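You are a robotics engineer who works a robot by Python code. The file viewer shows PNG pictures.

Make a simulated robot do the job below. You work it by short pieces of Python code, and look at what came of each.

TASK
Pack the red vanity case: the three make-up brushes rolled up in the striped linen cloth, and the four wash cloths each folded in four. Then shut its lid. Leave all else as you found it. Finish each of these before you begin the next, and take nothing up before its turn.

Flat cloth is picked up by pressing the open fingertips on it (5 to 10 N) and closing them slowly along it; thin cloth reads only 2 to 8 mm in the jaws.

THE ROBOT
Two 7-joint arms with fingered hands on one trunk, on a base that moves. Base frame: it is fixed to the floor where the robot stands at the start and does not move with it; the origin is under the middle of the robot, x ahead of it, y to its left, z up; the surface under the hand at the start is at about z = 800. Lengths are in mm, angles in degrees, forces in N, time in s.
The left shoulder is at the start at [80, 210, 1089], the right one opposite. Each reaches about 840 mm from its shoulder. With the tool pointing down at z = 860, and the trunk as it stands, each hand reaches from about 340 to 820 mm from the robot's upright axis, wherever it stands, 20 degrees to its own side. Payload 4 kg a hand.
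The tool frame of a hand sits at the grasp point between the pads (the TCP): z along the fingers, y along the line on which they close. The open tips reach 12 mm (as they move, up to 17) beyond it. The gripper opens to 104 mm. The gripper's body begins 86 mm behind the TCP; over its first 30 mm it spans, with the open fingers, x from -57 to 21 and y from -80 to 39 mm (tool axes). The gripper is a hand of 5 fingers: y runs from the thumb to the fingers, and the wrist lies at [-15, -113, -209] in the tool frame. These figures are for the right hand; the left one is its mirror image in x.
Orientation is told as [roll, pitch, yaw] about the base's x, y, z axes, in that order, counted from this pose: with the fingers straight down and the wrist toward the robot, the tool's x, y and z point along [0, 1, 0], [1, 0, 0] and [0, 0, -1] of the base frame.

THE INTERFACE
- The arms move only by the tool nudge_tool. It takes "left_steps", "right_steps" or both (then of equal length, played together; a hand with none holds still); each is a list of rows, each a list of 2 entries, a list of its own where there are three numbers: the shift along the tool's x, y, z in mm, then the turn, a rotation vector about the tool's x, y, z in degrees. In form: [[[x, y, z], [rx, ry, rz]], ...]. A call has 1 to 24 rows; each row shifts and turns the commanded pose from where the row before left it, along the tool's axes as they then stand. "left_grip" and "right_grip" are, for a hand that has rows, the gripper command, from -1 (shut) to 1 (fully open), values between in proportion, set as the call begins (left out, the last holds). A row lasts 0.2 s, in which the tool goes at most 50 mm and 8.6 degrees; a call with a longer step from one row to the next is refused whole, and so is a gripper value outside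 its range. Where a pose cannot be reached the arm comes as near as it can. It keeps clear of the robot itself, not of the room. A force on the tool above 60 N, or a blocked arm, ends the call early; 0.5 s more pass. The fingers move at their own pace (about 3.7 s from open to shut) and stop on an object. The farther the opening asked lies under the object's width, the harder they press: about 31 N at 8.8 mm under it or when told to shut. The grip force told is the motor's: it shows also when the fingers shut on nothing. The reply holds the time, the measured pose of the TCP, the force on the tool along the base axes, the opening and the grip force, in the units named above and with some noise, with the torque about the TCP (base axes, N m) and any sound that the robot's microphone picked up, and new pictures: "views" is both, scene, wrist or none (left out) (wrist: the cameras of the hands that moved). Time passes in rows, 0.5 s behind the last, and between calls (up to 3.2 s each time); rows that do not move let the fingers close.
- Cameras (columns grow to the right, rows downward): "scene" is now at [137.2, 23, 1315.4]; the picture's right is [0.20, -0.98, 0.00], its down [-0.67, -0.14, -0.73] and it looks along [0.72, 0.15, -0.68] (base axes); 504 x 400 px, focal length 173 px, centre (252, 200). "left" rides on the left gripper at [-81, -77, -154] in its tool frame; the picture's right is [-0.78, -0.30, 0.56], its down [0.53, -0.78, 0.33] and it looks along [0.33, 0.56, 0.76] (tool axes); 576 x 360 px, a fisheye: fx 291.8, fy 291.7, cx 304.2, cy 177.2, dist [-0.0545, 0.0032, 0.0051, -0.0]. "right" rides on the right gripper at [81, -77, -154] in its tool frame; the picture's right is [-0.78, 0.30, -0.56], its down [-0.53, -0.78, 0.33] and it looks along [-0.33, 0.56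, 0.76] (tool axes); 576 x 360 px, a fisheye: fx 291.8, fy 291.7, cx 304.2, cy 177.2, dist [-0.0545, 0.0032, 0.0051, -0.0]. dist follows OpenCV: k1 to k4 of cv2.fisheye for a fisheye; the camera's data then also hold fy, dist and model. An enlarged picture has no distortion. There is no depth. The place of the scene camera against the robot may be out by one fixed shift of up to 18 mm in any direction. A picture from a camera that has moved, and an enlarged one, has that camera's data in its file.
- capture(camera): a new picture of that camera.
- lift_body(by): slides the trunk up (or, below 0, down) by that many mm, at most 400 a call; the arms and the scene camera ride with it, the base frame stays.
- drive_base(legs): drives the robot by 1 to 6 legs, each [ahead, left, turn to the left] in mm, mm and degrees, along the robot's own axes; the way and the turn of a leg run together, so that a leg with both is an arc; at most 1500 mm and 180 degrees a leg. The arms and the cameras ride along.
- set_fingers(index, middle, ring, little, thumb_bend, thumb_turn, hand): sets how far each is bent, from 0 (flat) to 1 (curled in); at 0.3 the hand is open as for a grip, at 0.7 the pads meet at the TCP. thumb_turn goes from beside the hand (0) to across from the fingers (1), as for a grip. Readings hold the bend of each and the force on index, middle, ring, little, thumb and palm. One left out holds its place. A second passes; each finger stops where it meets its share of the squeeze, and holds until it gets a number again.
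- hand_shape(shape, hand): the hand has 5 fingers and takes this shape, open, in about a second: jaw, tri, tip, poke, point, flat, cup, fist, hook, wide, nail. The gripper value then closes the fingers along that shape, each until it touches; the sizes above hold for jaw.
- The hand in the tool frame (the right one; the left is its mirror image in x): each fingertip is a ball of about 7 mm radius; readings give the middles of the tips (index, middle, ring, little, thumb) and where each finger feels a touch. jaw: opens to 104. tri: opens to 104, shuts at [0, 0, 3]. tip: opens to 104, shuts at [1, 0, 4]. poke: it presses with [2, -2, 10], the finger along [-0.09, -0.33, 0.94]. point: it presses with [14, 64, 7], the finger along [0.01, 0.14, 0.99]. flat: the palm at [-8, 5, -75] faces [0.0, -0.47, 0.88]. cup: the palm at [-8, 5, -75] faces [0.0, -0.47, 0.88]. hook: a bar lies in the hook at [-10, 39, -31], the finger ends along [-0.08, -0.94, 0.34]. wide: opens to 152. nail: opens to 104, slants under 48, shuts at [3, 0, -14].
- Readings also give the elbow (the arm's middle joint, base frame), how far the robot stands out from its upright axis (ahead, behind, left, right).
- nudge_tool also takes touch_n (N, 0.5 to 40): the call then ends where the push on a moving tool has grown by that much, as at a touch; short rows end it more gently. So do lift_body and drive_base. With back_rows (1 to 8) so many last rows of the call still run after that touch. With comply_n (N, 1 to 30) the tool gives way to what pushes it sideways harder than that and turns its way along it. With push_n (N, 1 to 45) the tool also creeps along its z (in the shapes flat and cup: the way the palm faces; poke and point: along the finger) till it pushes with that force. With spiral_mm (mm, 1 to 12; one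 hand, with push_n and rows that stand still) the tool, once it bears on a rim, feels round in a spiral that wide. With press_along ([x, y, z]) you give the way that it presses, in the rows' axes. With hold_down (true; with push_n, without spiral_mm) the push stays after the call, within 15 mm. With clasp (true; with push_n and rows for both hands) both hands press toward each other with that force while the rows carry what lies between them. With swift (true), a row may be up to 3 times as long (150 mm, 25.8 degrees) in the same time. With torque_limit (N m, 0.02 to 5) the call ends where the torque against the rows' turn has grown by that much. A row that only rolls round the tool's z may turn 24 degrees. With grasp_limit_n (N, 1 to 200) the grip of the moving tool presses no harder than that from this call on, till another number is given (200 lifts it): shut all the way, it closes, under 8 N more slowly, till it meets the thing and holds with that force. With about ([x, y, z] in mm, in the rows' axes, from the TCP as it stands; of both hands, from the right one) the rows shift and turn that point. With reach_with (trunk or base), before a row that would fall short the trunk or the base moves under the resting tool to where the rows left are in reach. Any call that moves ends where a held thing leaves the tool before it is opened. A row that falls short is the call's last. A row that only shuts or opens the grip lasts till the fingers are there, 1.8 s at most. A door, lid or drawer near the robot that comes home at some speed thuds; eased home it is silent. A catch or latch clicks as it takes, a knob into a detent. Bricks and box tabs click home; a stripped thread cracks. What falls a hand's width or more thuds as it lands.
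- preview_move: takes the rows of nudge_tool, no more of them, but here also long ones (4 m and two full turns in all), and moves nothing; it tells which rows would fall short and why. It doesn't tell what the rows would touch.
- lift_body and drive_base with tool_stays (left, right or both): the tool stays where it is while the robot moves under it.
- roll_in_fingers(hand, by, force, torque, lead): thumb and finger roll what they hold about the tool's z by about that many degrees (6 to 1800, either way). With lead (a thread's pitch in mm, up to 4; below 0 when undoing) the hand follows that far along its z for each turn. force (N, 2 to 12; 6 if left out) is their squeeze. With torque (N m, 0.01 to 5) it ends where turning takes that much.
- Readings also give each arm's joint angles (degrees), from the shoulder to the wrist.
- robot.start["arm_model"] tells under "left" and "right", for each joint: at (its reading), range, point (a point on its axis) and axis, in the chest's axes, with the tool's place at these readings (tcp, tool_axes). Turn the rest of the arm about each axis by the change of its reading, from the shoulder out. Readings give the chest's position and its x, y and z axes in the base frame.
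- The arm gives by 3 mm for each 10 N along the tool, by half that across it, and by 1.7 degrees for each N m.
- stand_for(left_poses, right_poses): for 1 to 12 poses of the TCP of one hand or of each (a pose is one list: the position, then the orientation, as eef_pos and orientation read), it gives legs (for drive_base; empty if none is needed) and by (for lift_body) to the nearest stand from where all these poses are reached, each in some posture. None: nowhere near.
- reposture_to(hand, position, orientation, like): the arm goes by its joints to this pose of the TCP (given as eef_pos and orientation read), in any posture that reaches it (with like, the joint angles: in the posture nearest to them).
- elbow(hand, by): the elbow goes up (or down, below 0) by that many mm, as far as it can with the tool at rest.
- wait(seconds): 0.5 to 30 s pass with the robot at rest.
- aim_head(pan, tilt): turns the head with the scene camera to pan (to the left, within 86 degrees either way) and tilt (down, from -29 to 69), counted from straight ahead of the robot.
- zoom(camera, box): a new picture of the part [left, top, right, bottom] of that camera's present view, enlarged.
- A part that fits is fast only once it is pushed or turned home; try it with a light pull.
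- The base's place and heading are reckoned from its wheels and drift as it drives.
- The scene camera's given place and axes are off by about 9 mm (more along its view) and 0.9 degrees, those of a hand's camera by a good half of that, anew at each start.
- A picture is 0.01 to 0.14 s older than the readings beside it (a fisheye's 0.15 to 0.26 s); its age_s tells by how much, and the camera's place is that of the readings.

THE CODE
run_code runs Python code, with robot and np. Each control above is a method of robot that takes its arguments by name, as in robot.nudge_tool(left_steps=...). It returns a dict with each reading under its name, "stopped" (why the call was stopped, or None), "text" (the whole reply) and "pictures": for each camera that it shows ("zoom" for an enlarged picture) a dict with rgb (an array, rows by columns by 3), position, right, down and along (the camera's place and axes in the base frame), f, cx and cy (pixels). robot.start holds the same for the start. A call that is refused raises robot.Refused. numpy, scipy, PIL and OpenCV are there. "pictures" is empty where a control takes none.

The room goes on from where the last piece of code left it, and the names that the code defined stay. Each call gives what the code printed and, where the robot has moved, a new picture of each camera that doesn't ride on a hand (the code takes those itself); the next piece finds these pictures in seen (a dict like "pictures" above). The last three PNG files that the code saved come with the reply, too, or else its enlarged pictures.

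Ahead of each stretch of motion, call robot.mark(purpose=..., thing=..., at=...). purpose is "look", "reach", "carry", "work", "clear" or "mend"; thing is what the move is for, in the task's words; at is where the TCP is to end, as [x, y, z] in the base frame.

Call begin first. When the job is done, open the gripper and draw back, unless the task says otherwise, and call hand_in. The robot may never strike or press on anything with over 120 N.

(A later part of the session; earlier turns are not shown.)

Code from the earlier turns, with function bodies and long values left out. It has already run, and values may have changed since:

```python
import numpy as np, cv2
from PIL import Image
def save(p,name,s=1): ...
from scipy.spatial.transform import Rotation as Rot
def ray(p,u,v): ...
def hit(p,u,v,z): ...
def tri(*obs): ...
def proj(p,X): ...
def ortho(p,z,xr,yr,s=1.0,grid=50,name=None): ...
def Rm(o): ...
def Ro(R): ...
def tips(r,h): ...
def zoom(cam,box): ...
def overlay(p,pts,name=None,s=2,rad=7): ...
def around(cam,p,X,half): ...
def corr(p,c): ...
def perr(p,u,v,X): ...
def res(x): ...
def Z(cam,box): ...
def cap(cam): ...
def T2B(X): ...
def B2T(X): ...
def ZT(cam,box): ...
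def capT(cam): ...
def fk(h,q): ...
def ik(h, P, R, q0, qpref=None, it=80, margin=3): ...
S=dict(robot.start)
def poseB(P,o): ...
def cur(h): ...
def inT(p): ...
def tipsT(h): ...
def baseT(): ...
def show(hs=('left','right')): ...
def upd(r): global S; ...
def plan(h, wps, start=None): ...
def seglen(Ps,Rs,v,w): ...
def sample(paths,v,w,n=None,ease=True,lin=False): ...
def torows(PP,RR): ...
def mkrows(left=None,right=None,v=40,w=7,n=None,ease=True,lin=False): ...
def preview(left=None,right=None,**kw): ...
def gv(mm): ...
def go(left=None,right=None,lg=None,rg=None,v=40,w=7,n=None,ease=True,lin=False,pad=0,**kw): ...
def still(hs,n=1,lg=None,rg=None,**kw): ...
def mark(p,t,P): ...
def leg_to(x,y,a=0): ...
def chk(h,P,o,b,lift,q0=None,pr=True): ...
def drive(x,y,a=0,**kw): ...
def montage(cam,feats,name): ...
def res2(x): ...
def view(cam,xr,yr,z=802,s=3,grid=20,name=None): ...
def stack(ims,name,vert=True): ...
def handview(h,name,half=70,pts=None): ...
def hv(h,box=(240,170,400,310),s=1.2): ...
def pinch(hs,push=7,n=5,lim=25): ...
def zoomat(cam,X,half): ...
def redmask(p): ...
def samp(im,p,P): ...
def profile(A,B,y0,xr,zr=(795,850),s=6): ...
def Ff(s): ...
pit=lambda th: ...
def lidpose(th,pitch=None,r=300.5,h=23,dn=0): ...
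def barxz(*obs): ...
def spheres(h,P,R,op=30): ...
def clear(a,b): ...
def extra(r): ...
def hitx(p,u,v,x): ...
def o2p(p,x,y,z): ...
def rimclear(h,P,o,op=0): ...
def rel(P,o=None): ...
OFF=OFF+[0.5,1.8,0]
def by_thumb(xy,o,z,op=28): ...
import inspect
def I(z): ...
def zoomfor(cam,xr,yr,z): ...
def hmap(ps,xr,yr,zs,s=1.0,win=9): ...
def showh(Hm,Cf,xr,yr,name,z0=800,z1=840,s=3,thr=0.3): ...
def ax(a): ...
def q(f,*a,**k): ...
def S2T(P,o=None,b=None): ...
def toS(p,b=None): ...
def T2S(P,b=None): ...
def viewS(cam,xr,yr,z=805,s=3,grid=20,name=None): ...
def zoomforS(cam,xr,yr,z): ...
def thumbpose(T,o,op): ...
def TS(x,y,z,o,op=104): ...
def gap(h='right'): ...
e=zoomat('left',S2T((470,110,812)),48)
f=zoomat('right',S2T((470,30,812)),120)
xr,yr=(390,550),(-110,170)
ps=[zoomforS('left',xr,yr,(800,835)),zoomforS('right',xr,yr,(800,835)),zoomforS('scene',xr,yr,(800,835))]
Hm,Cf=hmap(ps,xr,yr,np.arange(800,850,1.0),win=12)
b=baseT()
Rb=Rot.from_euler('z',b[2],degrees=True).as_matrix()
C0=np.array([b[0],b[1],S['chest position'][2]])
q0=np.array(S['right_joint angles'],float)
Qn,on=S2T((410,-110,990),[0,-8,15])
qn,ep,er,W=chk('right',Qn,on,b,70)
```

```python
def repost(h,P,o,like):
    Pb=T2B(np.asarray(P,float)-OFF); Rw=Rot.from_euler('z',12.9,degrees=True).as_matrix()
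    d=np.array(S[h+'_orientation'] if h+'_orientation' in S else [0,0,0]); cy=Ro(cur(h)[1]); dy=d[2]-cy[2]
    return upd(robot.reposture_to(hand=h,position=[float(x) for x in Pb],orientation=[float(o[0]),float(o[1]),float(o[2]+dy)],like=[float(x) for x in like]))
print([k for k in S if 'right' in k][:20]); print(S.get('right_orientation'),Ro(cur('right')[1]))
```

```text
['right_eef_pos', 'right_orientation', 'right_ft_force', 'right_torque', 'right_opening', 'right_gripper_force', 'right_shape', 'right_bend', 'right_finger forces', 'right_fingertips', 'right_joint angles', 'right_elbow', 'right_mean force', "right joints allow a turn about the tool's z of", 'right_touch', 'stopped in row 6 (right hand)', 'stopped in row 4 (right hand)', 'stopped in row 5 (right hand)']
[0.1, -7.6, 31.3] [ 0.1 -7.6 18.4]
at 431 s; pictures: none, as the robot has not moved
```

```python
mark('mend','pink wash cloth',Qn)
try:
    r=repost('right',Qn,on,qn); show(['right'])
except robot.Refused as ex:
    print('refused',ex)
```

```text
right [ 717.3 -382.   990.4] [ 0.1 -8.  25.4] open 33.4 gf 0.2 F [ 0.5 -0.8  1.2] ff [0.1, 0.0, 0.0, 0.1, 0.1, 0.0] q [50, 72, -74, 134, 47, -91, 57] el [ 623. -730. 1062.]
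t 435.7 base [ 294.2 -347.1   10.3] chest z 1158.0 stopped None
at 436 s; pictures: scene
```

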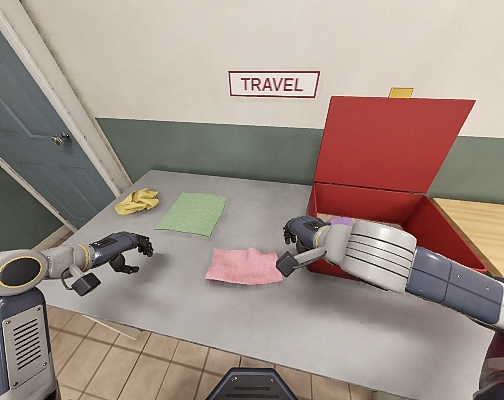

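```python
PL,ol=S2T((502,129,822),[0,1,-10])
mark('mend','pink wash cloth',PL)
r=go(left=[S2T((470,190,885),[0,-2,-13]),S2T((500,132,848),[0,1,-10]),(PL,ol)],lg=29,v=30,n=9)
show(['left']); print(np.array([T2S(t) for t in tipsT('left')]).round(1))
a=hv('left',(220,150,420,330),1.0); b_=viewS('left',(440,580),(70,200),z=806,s=4.2); stack([a,b_],'a.png',vert=False)
```

```text
left [ 764.9 -130.9  821.5] [0.  0.8 0.4] open 29.4 gf 0.1 F [ 0.8 -0.9  1.5] ff [0.0, 0.0, 0.1, 0.1, 0.0, 0.0] q [40, 28, -63, 104, 14, -81, 21] el [413.  -7. 890.]
t 437.8 base [ 294.2 -347.1   10.3] chest z 1157.7 stopped None
[[521.  118.8 817.5]
 [524.2 135.  817.4]
 [528.3 151.7 820.3]
 [533.7 166.9 832.4]
 [480.2 132.2 819. ]]
at 438 s; pictures: scene, a.png
```

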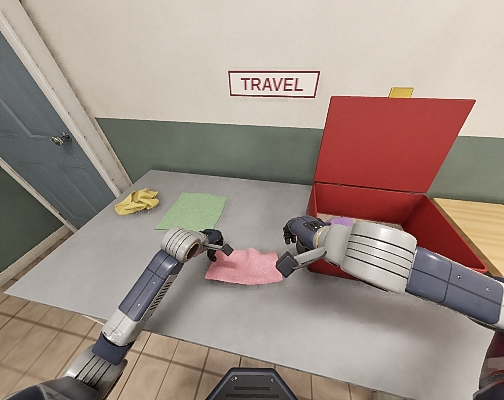

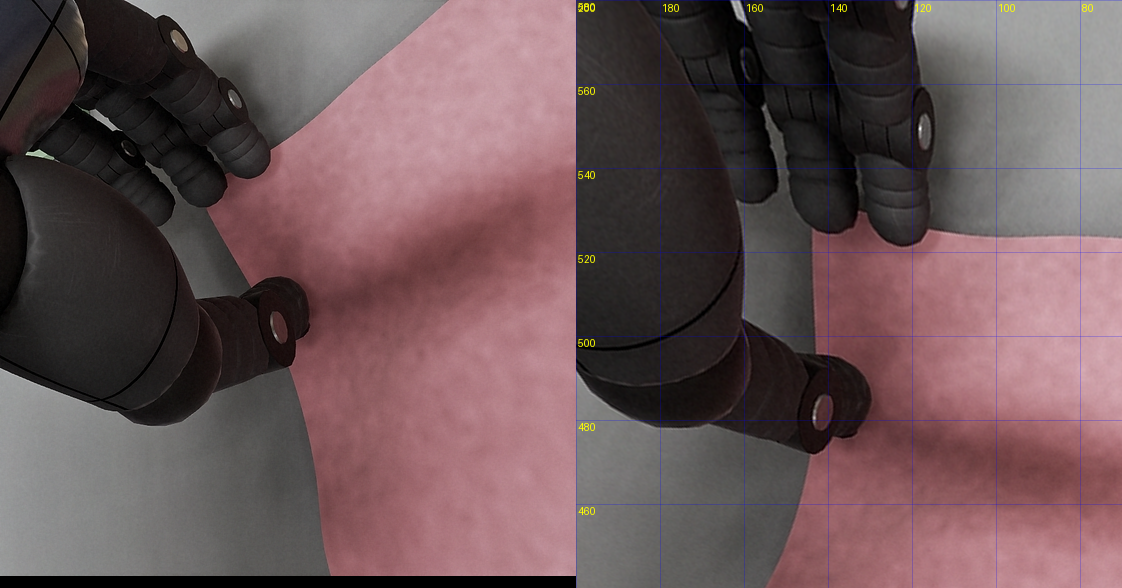

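```python
pinch(['left'],n=6); print(gap('left'))
r=go(left=[S2T((495,130,850),[0,0,-10]),S2T((455,150,915),[0,-3,-12])],v=20,n=6)
show(['left']); print(gap('left'))
p=zoomat('scene',S2T((470,60,840)),52); I(p).resize((1008,800),Image.LANCZOS).save('b.png')
stack([Image.fromarray(capT('left')['rgb']),Image.fromarray(capT('right')['rgb'])],'a.png',vert=False)
```

```text
left [ 764.9 -131.1  817.3] [-0.1  0.7  0.3] open 0.0 gf 25.3 F [-0.6 -1.2  6.9] ff [0.0, 0.0, 0.1, 0.0, 0.0, 0.1] q [40, 28, -63, 104, 14, -80, 20] el [409. -10. 888.]
t 441.5 base [ 294.2 -347.1   10.3] chest z 1157.7 stopped None
[16.9, 17.2]
left [ 715.6 -118.   911.7] [ 0.2 -2.9 -1.7] open 0.0 gf 25.3 F [ 1.5 -1.4 -0.6] ff [0.1, 0.0, 0.0, 0.0, 0.0, 0.0] q [44, 32, -58, 122, 22, -96, 19] el [415.  11. 899.]
t 443.1 base [ 294.2 -347.1   10.3] chest z 1157.6 stopped None
[16.7, 16.9]
at 443 s; pictures: scene, b.png, a.png
```

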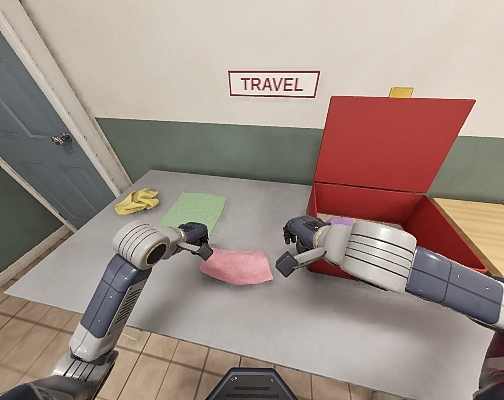

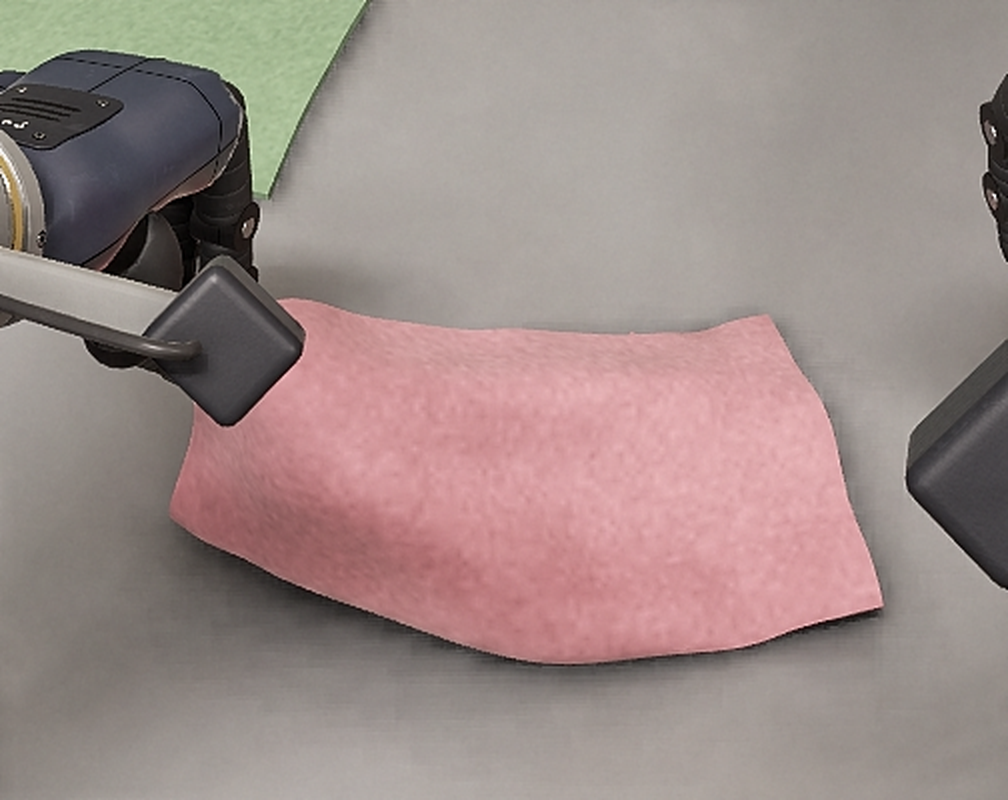

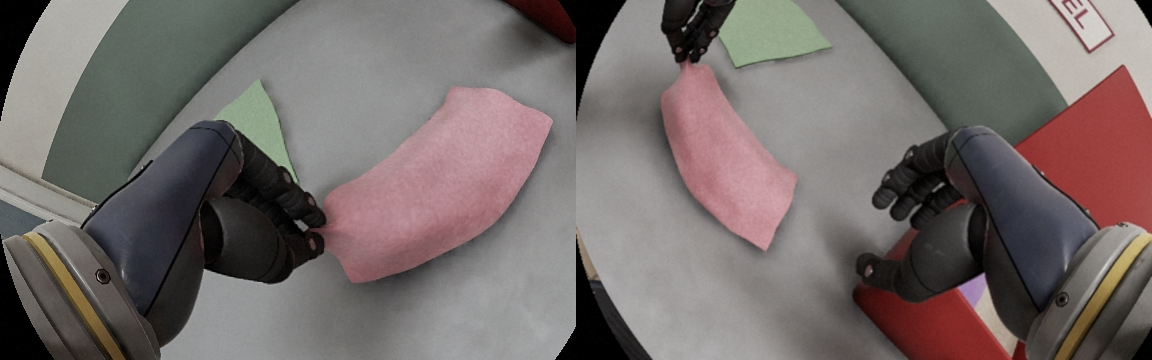

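```python
tg=[S2T((465,140,1000),[0,-8,-14]),S2T((500,110,1150),[0,-20,-20])]
print(q(preview,left=tg)[:100])
r=go(left=tg,v=35,w=7)
show(['left']); print(gap('left'))
PH=cur('left')[0]
p=zoomat('scene',PH-[0,0,130],62); I(p).resize((1008,800),Image.LANCZOS).save('b.png')
e=capT('left'); f=capT('right')
stack([Image.fromarray(e['rgb']).resize((1152,720),Image.LANCZOS),Image.fromarray(f['rgb']).resize((1152,720),Image.LANCZOS)],'a.png')
```

```text
every row is in reach
left fingertips at the last pose, as now bent (base frame): [[788.0, 21.0, 114
left [ 766.6 -149.9 1150.2] [  0.  -19.7  -9.8] open 0.0 gf 25.4 F [ 1.3  0.3 -2.1] ff [0.1, 0.0, 0.0, 0.1, 0.0, 0.0] q [29, 76, -36, 114, 50, -102, 31] el [ 553.   69. 1068.]
t 445.5 base [ 294.2 -347.1   10.3] chest z 1157.6 stopped None
[17.1, 16.9]
at 447 s; pictures: scene, b.png, a.png
```

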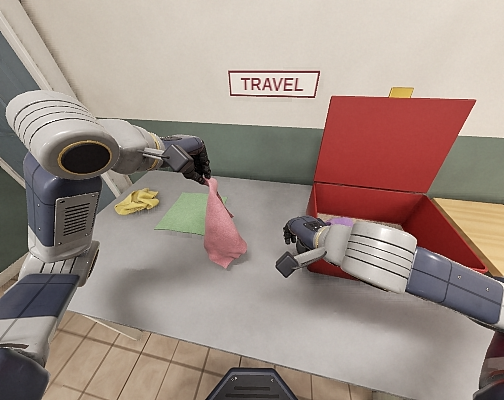

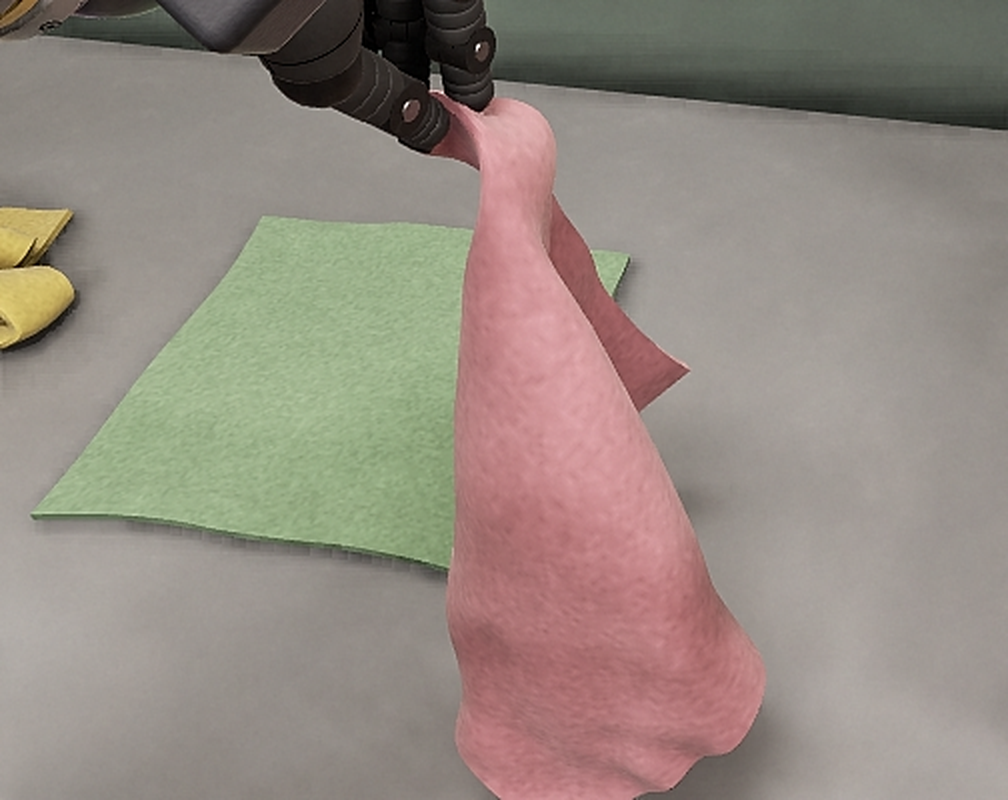

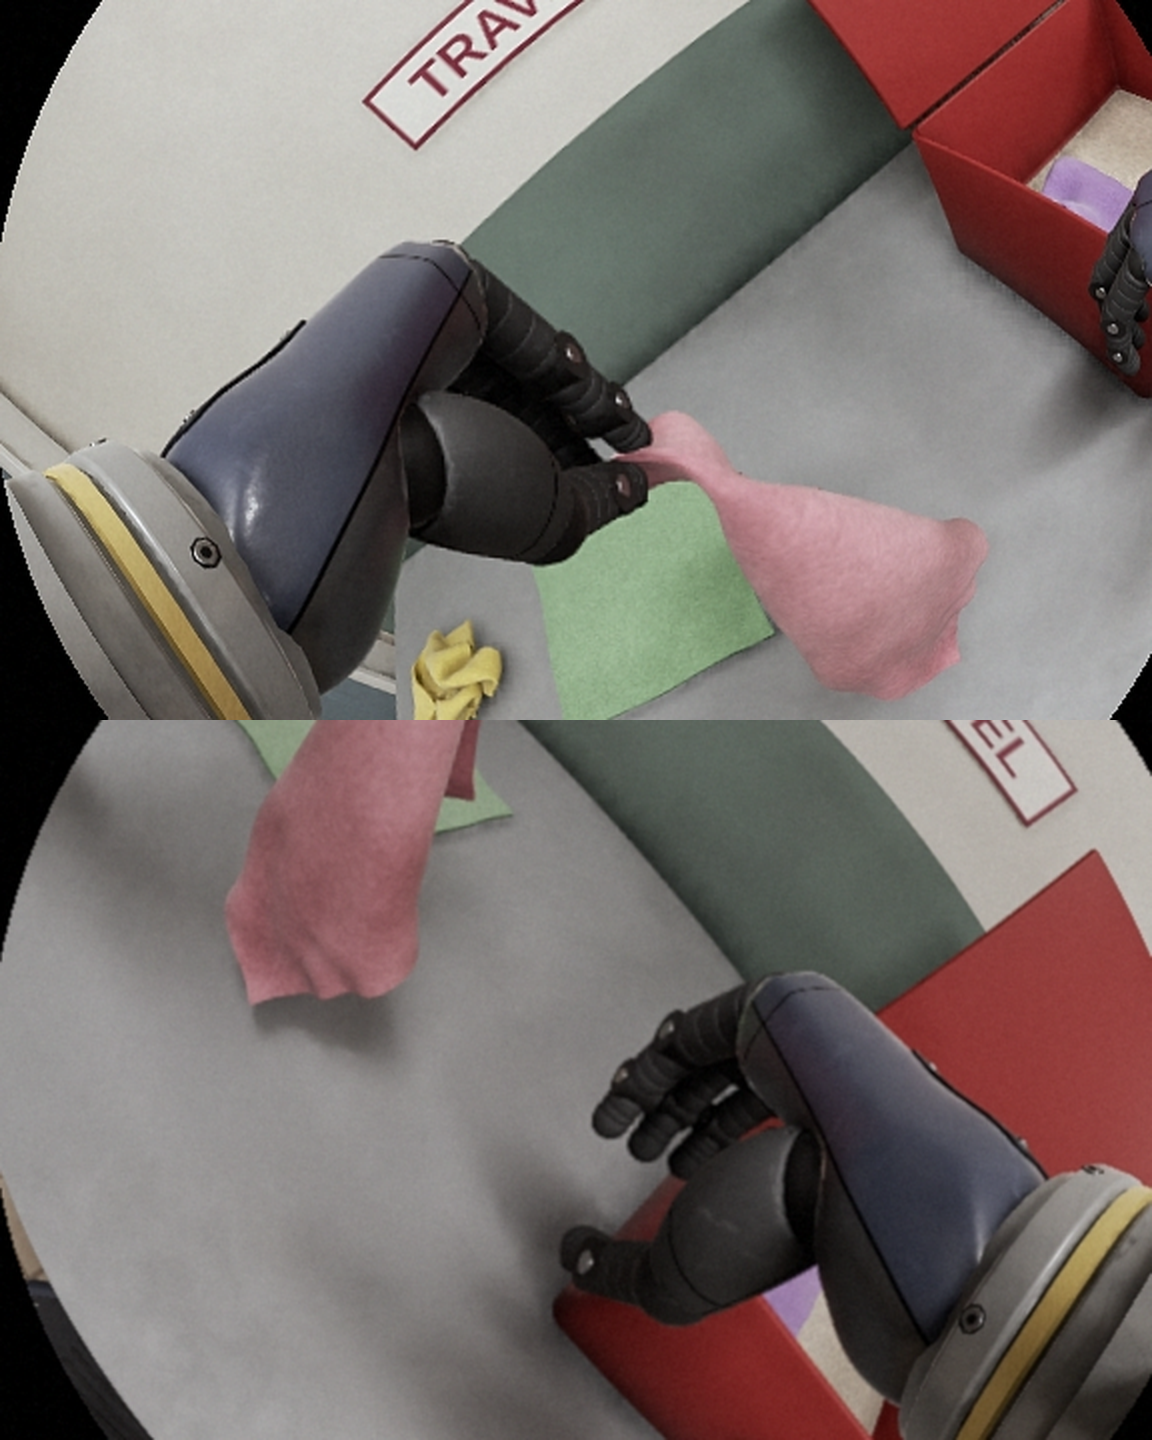

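```python
p=ZT('scene',[170,165,296,272]); s2=1008/p['rgb'].shape[1]; I(p).resize((1008,int(p['rgb'].shape[0]*s2)),Image.LANCZOS).save('b.png')
f2=ZT('right',[90,0,270,160]); e2=ZT('left',[310,190,510,360]); stack([I(f2),I(e2)],'a.png',vert=False)
p0=zoomat('scene',PH-[0,0,130],62); s0=1008/p0['rgb'].shape[1]
c,_=tri((p0,689/s0,370/s0),(f,474/2,(799-720)/2)); print('side corner',T2S(c).round(),_)
c,_=tri((e,960/2,659/2),(f,252/2,(1004-720)/2)); print('bottom corner',T2S(c).round(),_)
print(T2S(PH))
```

```text
side corner [575.  63. 956.] [6.2, 6.2]
bottom corner [440.  76. 832.] [0.9, 0.9]
[ 500.1  109.5 1150.2]
at 451 s; pictures: b.png, a.png
```

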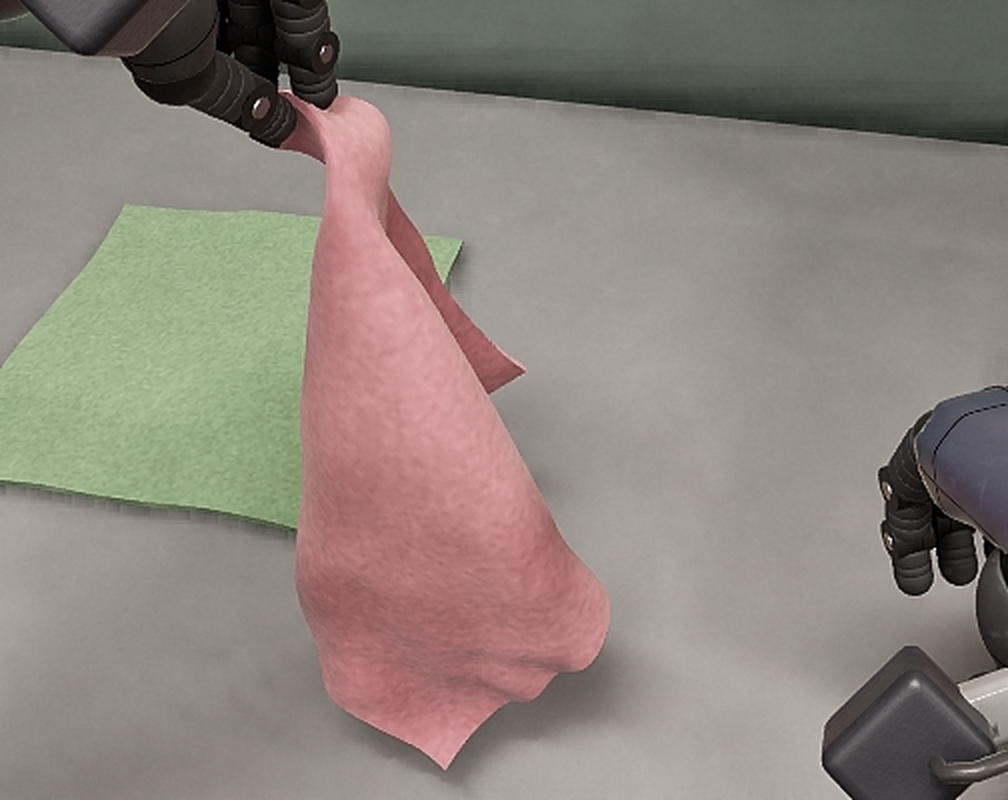

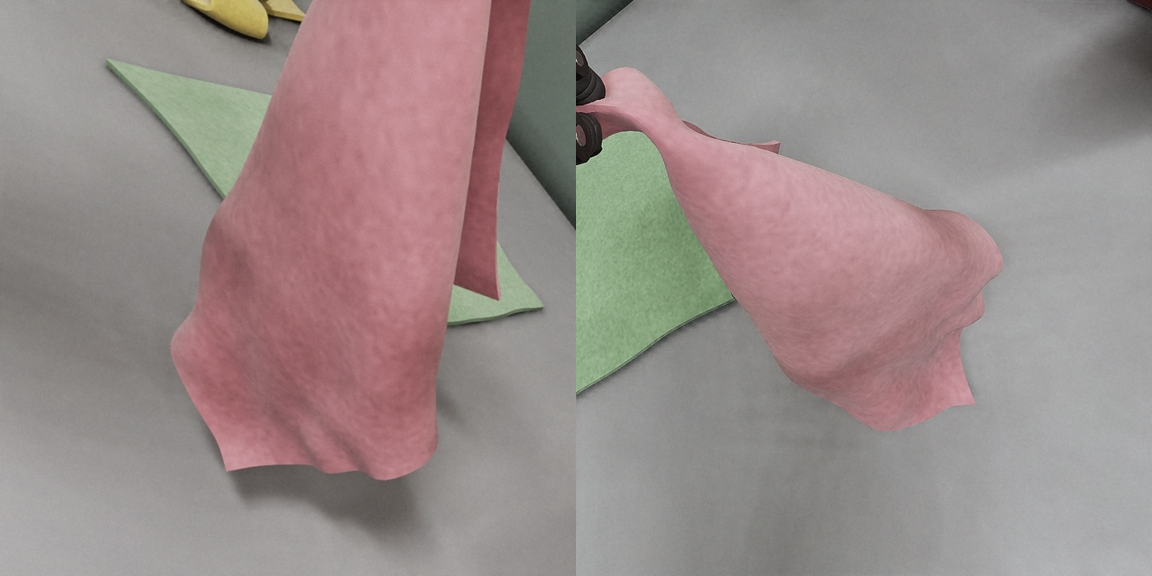

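```python
c,_=tri((p,525/s2,371/s2),(f2,499,298),(e2,779-576,142)); print('corner',T2S(c).round(1),_); C3=c
def ray(p,u,v):
    X=hit(p,u,v,p['position'][2]-100); d=X-p['position']; return d/np.linalg.norm(d)
def edge3(pa,a0,a1,pb,b0,b1):
    na=np.cross(ray(pa,*a0),ray(pa,*a1)); nb=np.cross(ray(pb,*b0),ray(pb,*b1)); d=np.cross(na,nb); return d/np.linalg.norm(d)
Rs=Rot.from_euler('z',-baseT()[2],degrees=True)
up_=edge3(p,(525/s2,371/s2),(470/s2,322/s2),f2,(499,298),(497,220)); lo_=edge3(p,(525/s2,371/s2),(490/s2,392/s2),f2,(499,298),(455,284))
print('upper edge',Rs.apply(up_).round(2),'lower edge',Rs.apply(lo_).round(2),np.degrees(np.arccos(up_@lo_)).round(), 'normal',Rs.apply(np.cross(up_,lo_)).round(2))
g=zoomat('scene',c,14); g2=zoomat('right',c,30); g3=zoomat('left',c,22)
stack([I(g),I(g2),I(g3)],'a.png',vert=False)
```

```text
corner [561.9  56.7 955.6] [4.0, 3.7, 0.3]
Traceback (most recent call last):
  File "code182", line 3, in ray
    X=hit(p,u,v,p['position'][2]-100); d=X-p['position']; return d/np.linalg.norm(d)
  File "code4", line 13, in hit
    o,d=ray(p,u,v); return o+d*(z-o[2])/d[2]
        ~~~^^^^^^^
  File "code182", line 3, in ray
    X=hit(p,u,v,p['position'][2]-100); d=X-p['position']; return d/np.linalg.norm(d)
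  File "code4", line 13, in hit
    o,d=ray(p,u,v); return o+d*(z-o[2])/d[2]
        ~~~^^^^^^^
RecursionError: maximum recursion depth exceeded
at 451 s; pictures: none, as the robot has not moved
```

```python
import linecache
src=''.join(linecache.getlines(hit.__code__.co_filename)); i=src.index('def ray'); j=src.index('def hit'); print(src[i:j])
exec(src[i:j],globals())
def edge3(pa,a0,a1,pb,b0,b1):
    na=np.cross(ray(pa,*a0)[1],ray(pa,*a1)[1]); nb=np.cross(ray(pb,*b0)[1],ray(pb,*b1)[1]); d=np.cross(na,nb); return d/np.linalg.norm(d)
Rs=Rot.from_euler('z',-baseT()[2],degrees=True)
up_=edge3(p,(525/s2,371/s2),(470/s2,322/s2),f2,(499,298),(497,220)); lo_=edge3(p,(525/s2,371/s2),(490/s2,392/s2),f2,(499,298),(455,284))
print('upper edge',Rs.apply(up_).round(2),'lower edge',Rs.apply(lo_).round(2),np.degrees(np.arccos(up_@lo_)).round(), 'normal',Rs.apply(np.cross(up_,lo_)).round(2))
g=zoomat('scene',C3,14); g2=zoomat('right',C3,30); g3=zoomat('left',C3,22)
stack([I(g),I(g2),I(g3)],'a.png',vert=False)
```

```text
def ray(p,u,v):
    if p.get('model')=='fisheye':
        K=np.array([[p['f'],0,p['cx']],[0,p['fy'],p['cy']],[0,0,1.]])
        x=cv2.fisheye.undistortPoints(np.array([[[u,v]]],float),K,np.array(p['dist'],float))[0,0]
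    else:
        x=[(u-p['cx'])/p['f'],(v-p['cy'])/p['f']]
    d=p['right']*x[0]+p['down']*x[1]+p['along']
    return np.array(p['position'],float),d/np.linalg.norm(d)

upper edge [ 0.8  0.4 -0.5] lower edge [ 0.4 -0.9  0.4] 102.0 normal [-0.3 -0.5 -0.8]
at 454 s; pictures: a.png
```

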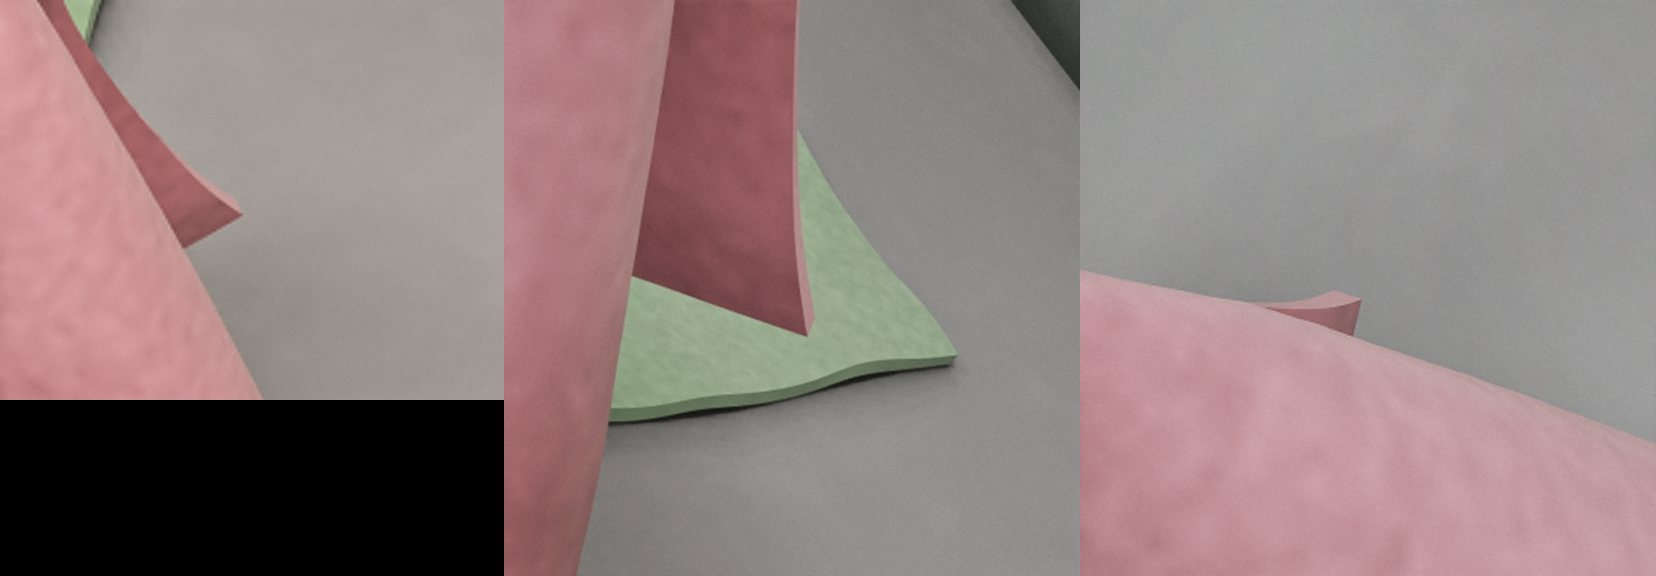

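```python
og=[58,0,27]
G,ogT=S2T((549,85,969),og); zt=Rm(ogT)[:,2]; Pre=G-75*zt
print(G,Pre,clear(spheres('left',*cur('left'),0),spheres('right',G,Rm(ogT),45)))
path=[S2T((480,-70,1010),[25,-4,22]),(Pre,ogT)]
print(q(preview,right=path+[(G,ogT)])[:100]); print(q(chk,'right',G,ogT,baseT(),70))
mark('mend','pink wash cloth',G)
r=go(right=path,rg=46,v=25,w=7)
show(['right'])
p=zoomat('scene',C3,30); f=zoomat('right',C3,90); e=zoomat('left',C3,60)
stack([I(p).resize((726,576),Image.LANCZOS),I(f),I(e)],'a.png',vert=False)
```

```text
[ 819.1 -165.3  969. ] [ 857.6 -215.9 1008.7] (100, [773.0, -157.0, 1149.0], [811.0, -282.0, 1119.0])
every row is in reach
right fingertips at the last pose, as now bent (base frame): [[847.0, 44.0, 97
r [ 819. -165.  969.] [58.  0. 37.] OK [ 14  51 -44  70  82 -62  19] el [ 630. -570.  959.] wr [ 838. -382. 1067.]
right [ 858.4 -216.1 1008.5] [58.1  0.1 37.2] open 46.7 gf 0.0 F [ 1.6 -2.4  0.8] ff [0.0, 0.0, 0.0, 0.0, 0.0, 0.0] q [24, 61, -52, 67, 96, -64, 16] el [ 661. -612. 1003.]
t 456.7 base [ 294.2 -347.1   10.3] chest z 1157.4 stopped None
at 457 s; pictures: scene, a.png
```

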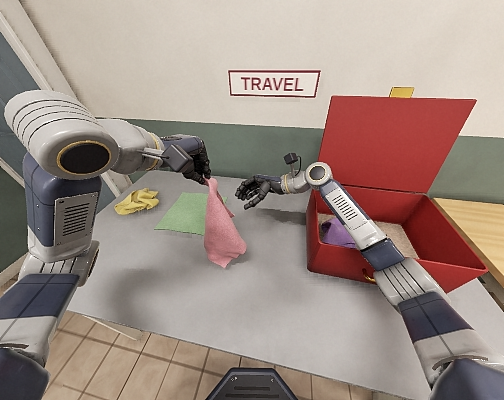

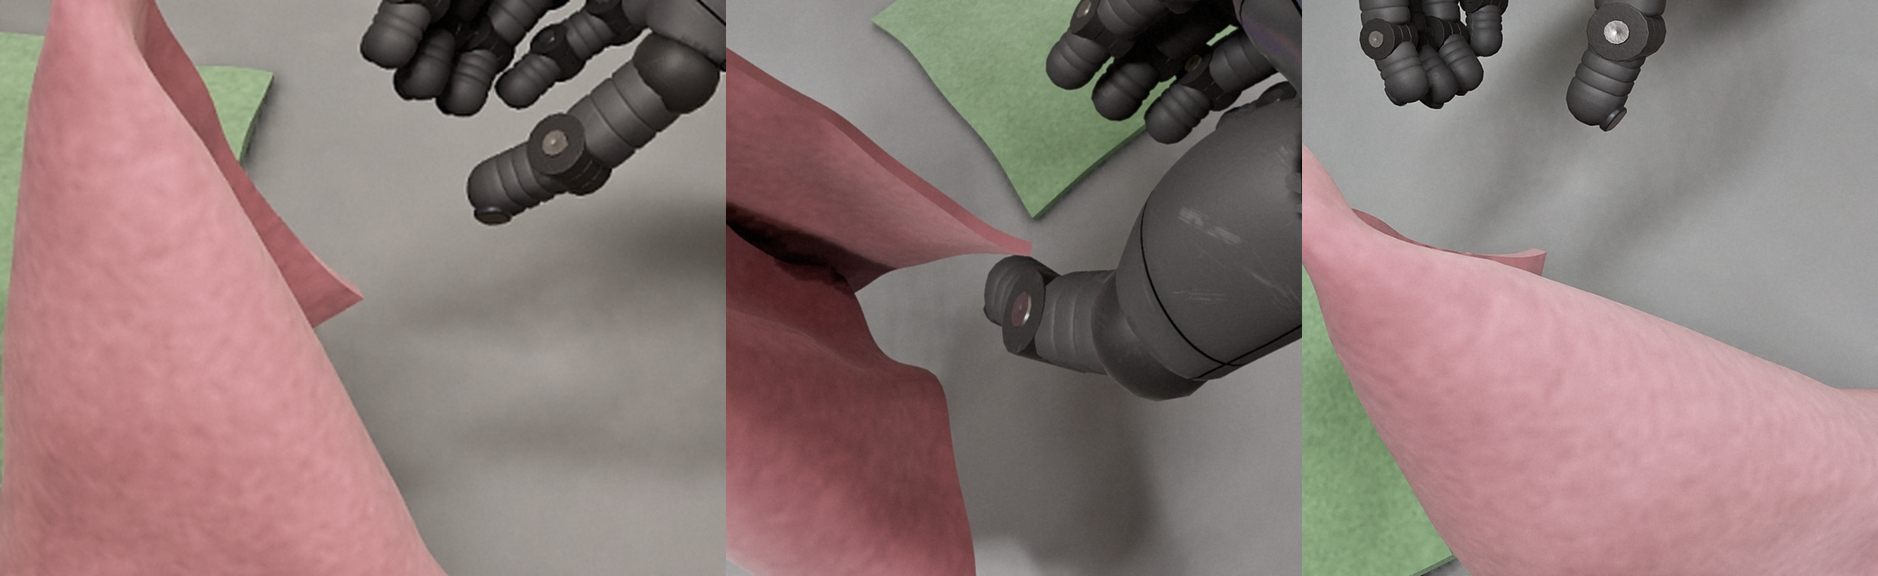

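```python
show(['left','right']) if True else None
```

```text
left [ 767.  -149.6 1149.6] [  0.1 -19.9  -9.9] open 0.0 gf 24.8 F [ 0.1 -0.5 -1.3] ff [0.1, 0.0, 0.1, 0.0, 0.0, 0.0] q [29, 76, -36, 114, 49, -102, 31] el [ 553.   69. 1067.]
right [ 858.4 -216.1 1008.5] [58.1  0.1 37.2] open 46.7 gf 0.0 F [ 1.6 -2.4  0.8] ff [0.0, 0.0, 0.0, 0.0, 0.0, 0.0] q [24, 61, -52, 67, 96, -64, 16] el [ 661. -612. 1003.]
t 456.7 base [ 294.2 -347.1   10.3] chest z 1157.4 stopped None
at 457 s; pictures: none, as the robot has not moved
```

```python
print(C3, G, Pre, ogT)
ps=zoomat('scene',C3,36); pr=zoomat('right',C3,75); pl=zoomat('left',C3,60)
print(ps['rgb'].shape, pr['rgb'].shape, pl['rgb'].shape)
from PIL import ImageDraw
def mk(p,pts):
    im=I(p).copy(); d=ImageDraw.Draw(im)
    for X,c in pts:
        u,v=proj(p,np.array(X,float)); d.ellipse([u-4,v-4,u+4,v+4],outline=c,width=2)
    return im
tp=tipsT('right'); print(tp)
pts=[(C3,'red'),(G,'blue')]+[(t,'lime') for t in tp]
stack([mk(ps,pts),mk(pr,pts),mk(pl,pts)],'a.png',False)
save(capT('scene'),'b.png',2)
save(capT('right'),'c.png',2)
```

```text
[ 836.9 -190.8  955.6] [ 819.1 -165.3  969. ] [ 857.6 -215.9 1008.7] [58, 0, np.float64(37.3)]
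(400, 504, 3) (576, 576, 3) (576, 576, 3)
[[ 878.1 -192.4 1011.6]
 [ 883.8 -199.7  996.4]
 [ 891.2 -209.5  984.5]
 [ 903.6 -222.9  978.6]
 [ 831.6 -233.1 1006.8]]
at 457 s; pictures: a.png, b.png, c.png
```

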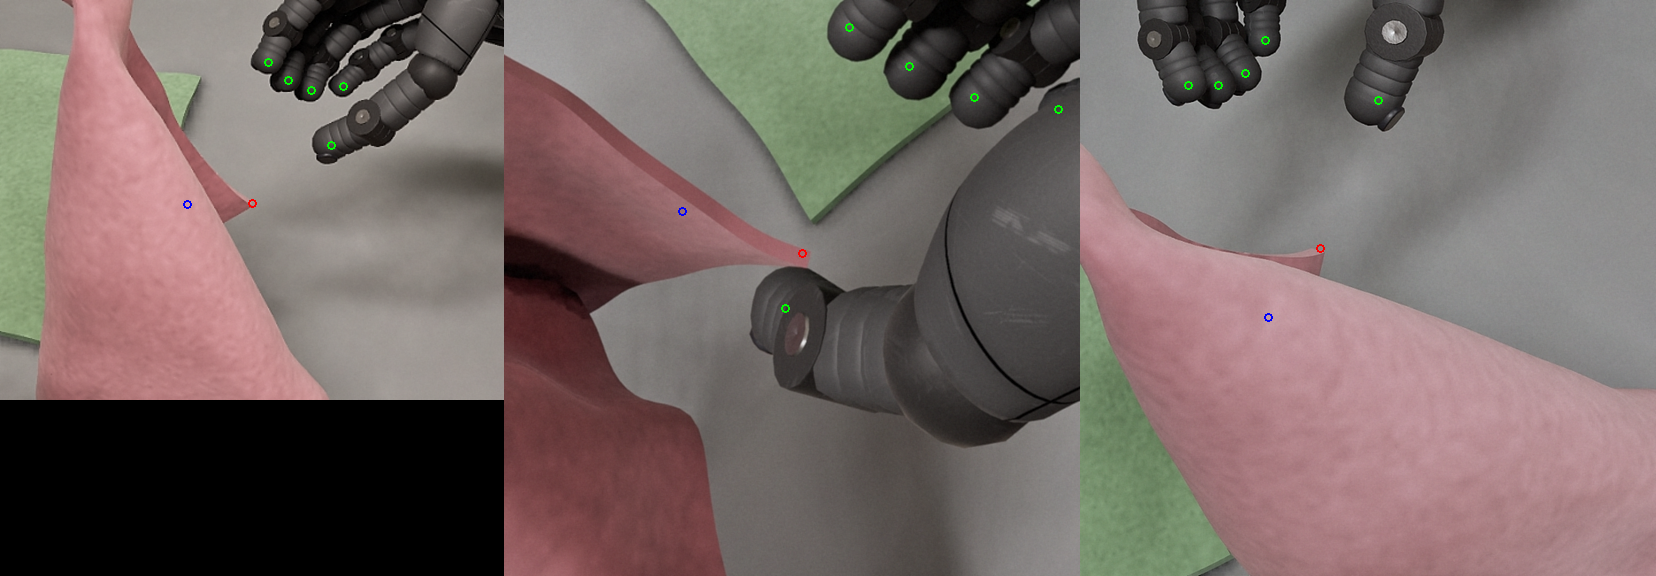

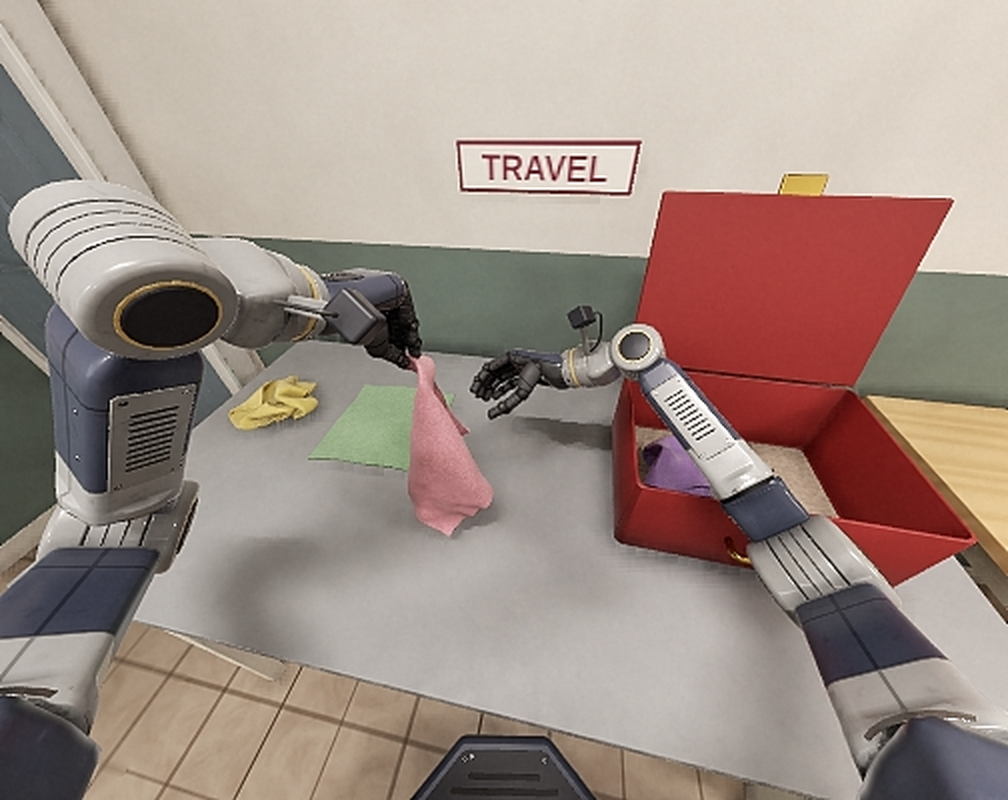

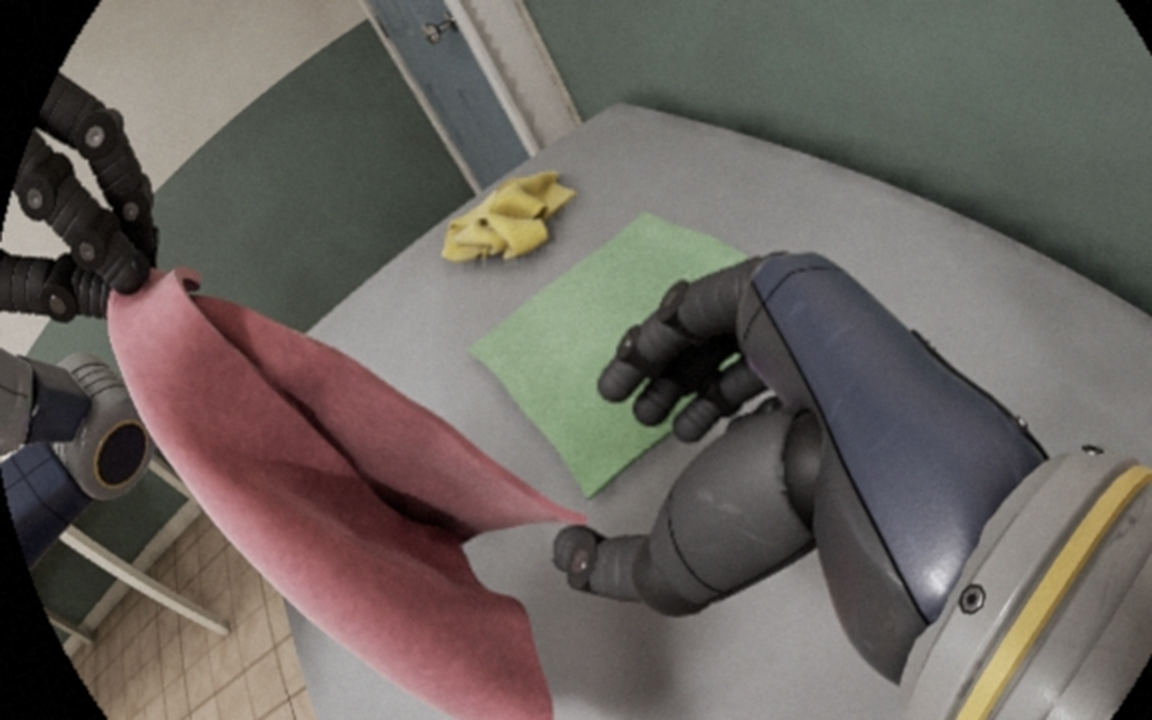

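```python
b=baseT(); lift=1157.4-1089
q0=np.array([24, 61, -52, 67, 96, -64, 16],float)
def segd(A,B):
    # distance of segment to the case's rim (rectangle at z=963)
    t=np.linspace(0,1,40)[:,None]; Pp=A+(B-A)*t
    rim=np.array([[x,-452,963] for x in np.linspace(764,1063,60)]+[[764,y,963] for y in np.linspace(-852,-452,80)],float)
    return np.linalg.norm(Pp[:,None]-rim[None],axis=2).min()
for P,o in [(Pre,ogT),(G,ogT),S2T((520,-20,1030),[30,-10,20]),S2T((500,-42,1060),[0,-15,15])]:
    qq,ep,er,W=chk('right',P,o,b,lift,q0); print(round(segd(W[3],W[5])))
    q0=qq
```

```text
r [ 858. -216. 1009.] [58.  0. 37.] OK [ 17  57 -39  65  86 -71  16] el [ 648. -582.  982.] wr [ 877. -433. 1107.]
72
r [ 819. -165.  969.] [58.  0. 37.] OK [ 14  51 -44  70  82 -62  19] el [ 631. -570.  958.] wr [ 838. -382. 1067.]
58
r [ 809. -274. 1030.] [ 30. -10.  30.] OK [ 33  58 -53 101  61 -73  35] el [ 632. -651.  990.] wr [ 743. -447. 1181.]
128
r [ 794. -299. 1060.] [  0. -15.  25.] OK [ 26  75 -61 113  40 -94  52] el [ 680. -636. 1073.] wr [ 649. -383. 1233.]
138
at 457 s; pictures: none, as the robot has not moved
```

```python
q0=np.array([24, 61, -52, 67, 96, -64, 16],float)
Rb=Rot.from_euler('z',b[2],degrees=True).as_matrix()
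for P,o in [(Pre,ogT),(G,ogT)]:
    Pc=Rb.T@(np.array(P,float)-[b[0],b[1],1089+lift])-[3,0,0]; R=Rb.T@Rm(o)
    qq,ep,er,pts=ik('right',Pc,R,q0,q0); W=pts@Rb.T+[b[0],b[1],1089+lift]
    print(qq.round(),W[3].round(),W[5].round(),round(segd(W[3],W[5])))
preview(None,[(G,ogT)])
```

```text
[ 22.  62. -52.  65.  96. -64.  16.] [ 657. -611. 1005.] [ 877. -433. 1107.] 83
[ 19.  56. -56.  70.  91. -56.  19.] [ 644. -594.  980.] [ 838. -382. 1067.] 64
every row is in reach
right fingertips at the last pose, as now bent (base frame): [[850.0, 50.0, 972.0], [857.0, 44.0, 958.0], [866.0, 36.0, 945.0], [882.0, 26.0, 939.0], [814.0, 1.0, 967.0]]
at 457 s; pictures: scene
```

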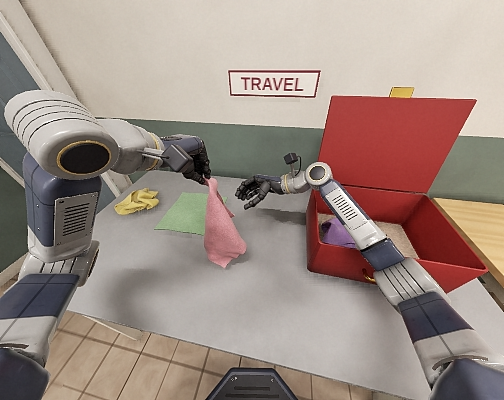

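```python
mark('mend','pink wash cloth',G)
go(right=[(G,ogT)],v=22); show(['right'])
ps=zoomat('scene',C3,36); pr=zoomat('right',G,75); pl=zoomat('left',C3,60)
stack([I(ps),I(pr),I(pl)],'a.png',False)
```

```text
right [ 818.4 -165.2  968.7] [58.   0.1 37.2] open 46.7 gf 0.0 F [-0.1 -1.9  3.1] ff [0.0, 0.0, 0.1, 0.0, 0.1, 0.0] q [20, 55, -56, 73, 89, -56, 21] el [ 647. -593.  975.]
t 458.3 base [ 294.2 -347.1   10.3] chest z 1157.4 stopped None
at 458 s; pictures: scene, a.png
```

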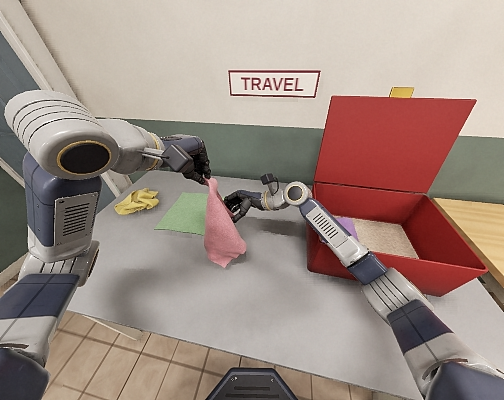

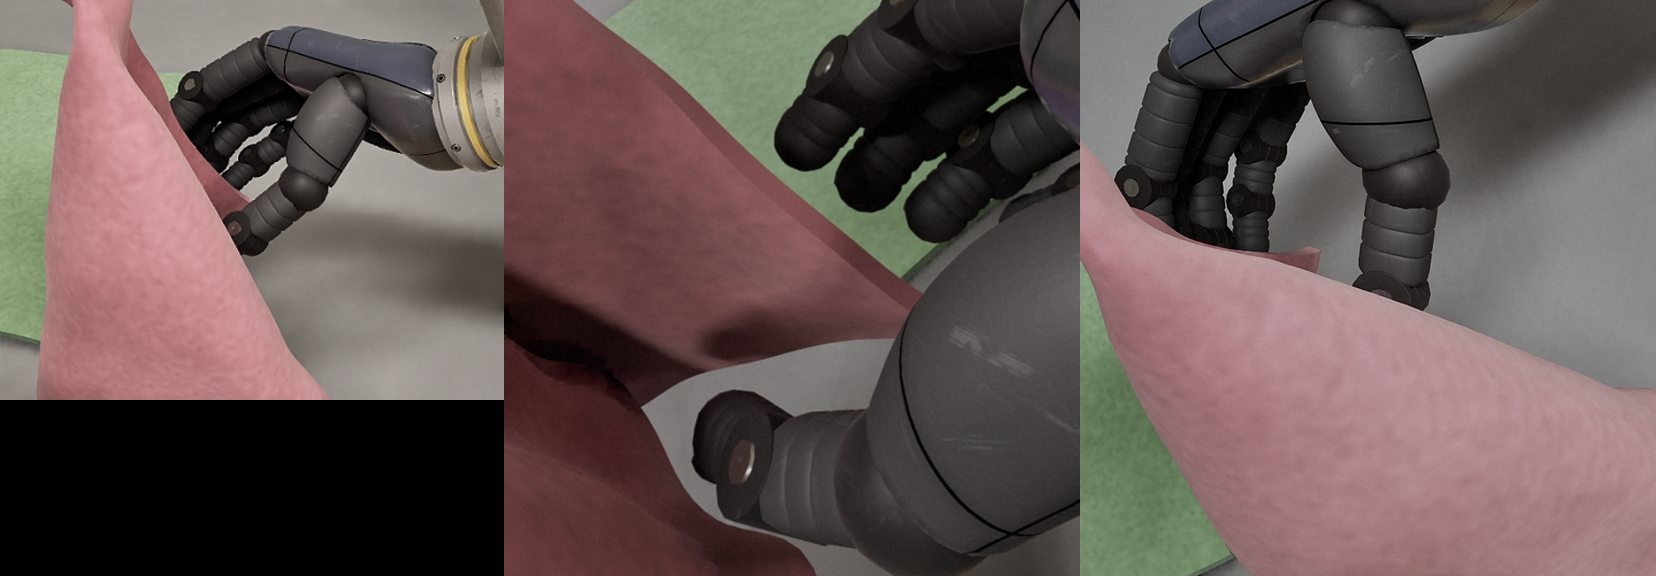

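```python
still(['right'],n=3,rg=0,grasp_limit_n=25); show(['right']); print(gap('right'))
ps=zoomat('scene',C3,36); pr=zoomat('right',G,75); pl=zoomat('left',C3,60)
stack([I(ps),I(pr),I(pl)],'a.png',False)
```

```text
right [ 818.5 -164.9  969. ] [58.   0.1 37.2] open 0.0 gf 24.5 F [ 0.2 -1.9  3.8] ff [0.1, 0.0, 0.0, 0.1, 0.0, 0.1] q [20, 55, -56, 73, 89, -56, 21] el [ 647. -593.  975.]
t 461.6 base [ 294.2 -347.1   10.3] chest z 1157.4 stopped None
[14.3, 16.3]
at 463 s; pictures: scene, a.png
```

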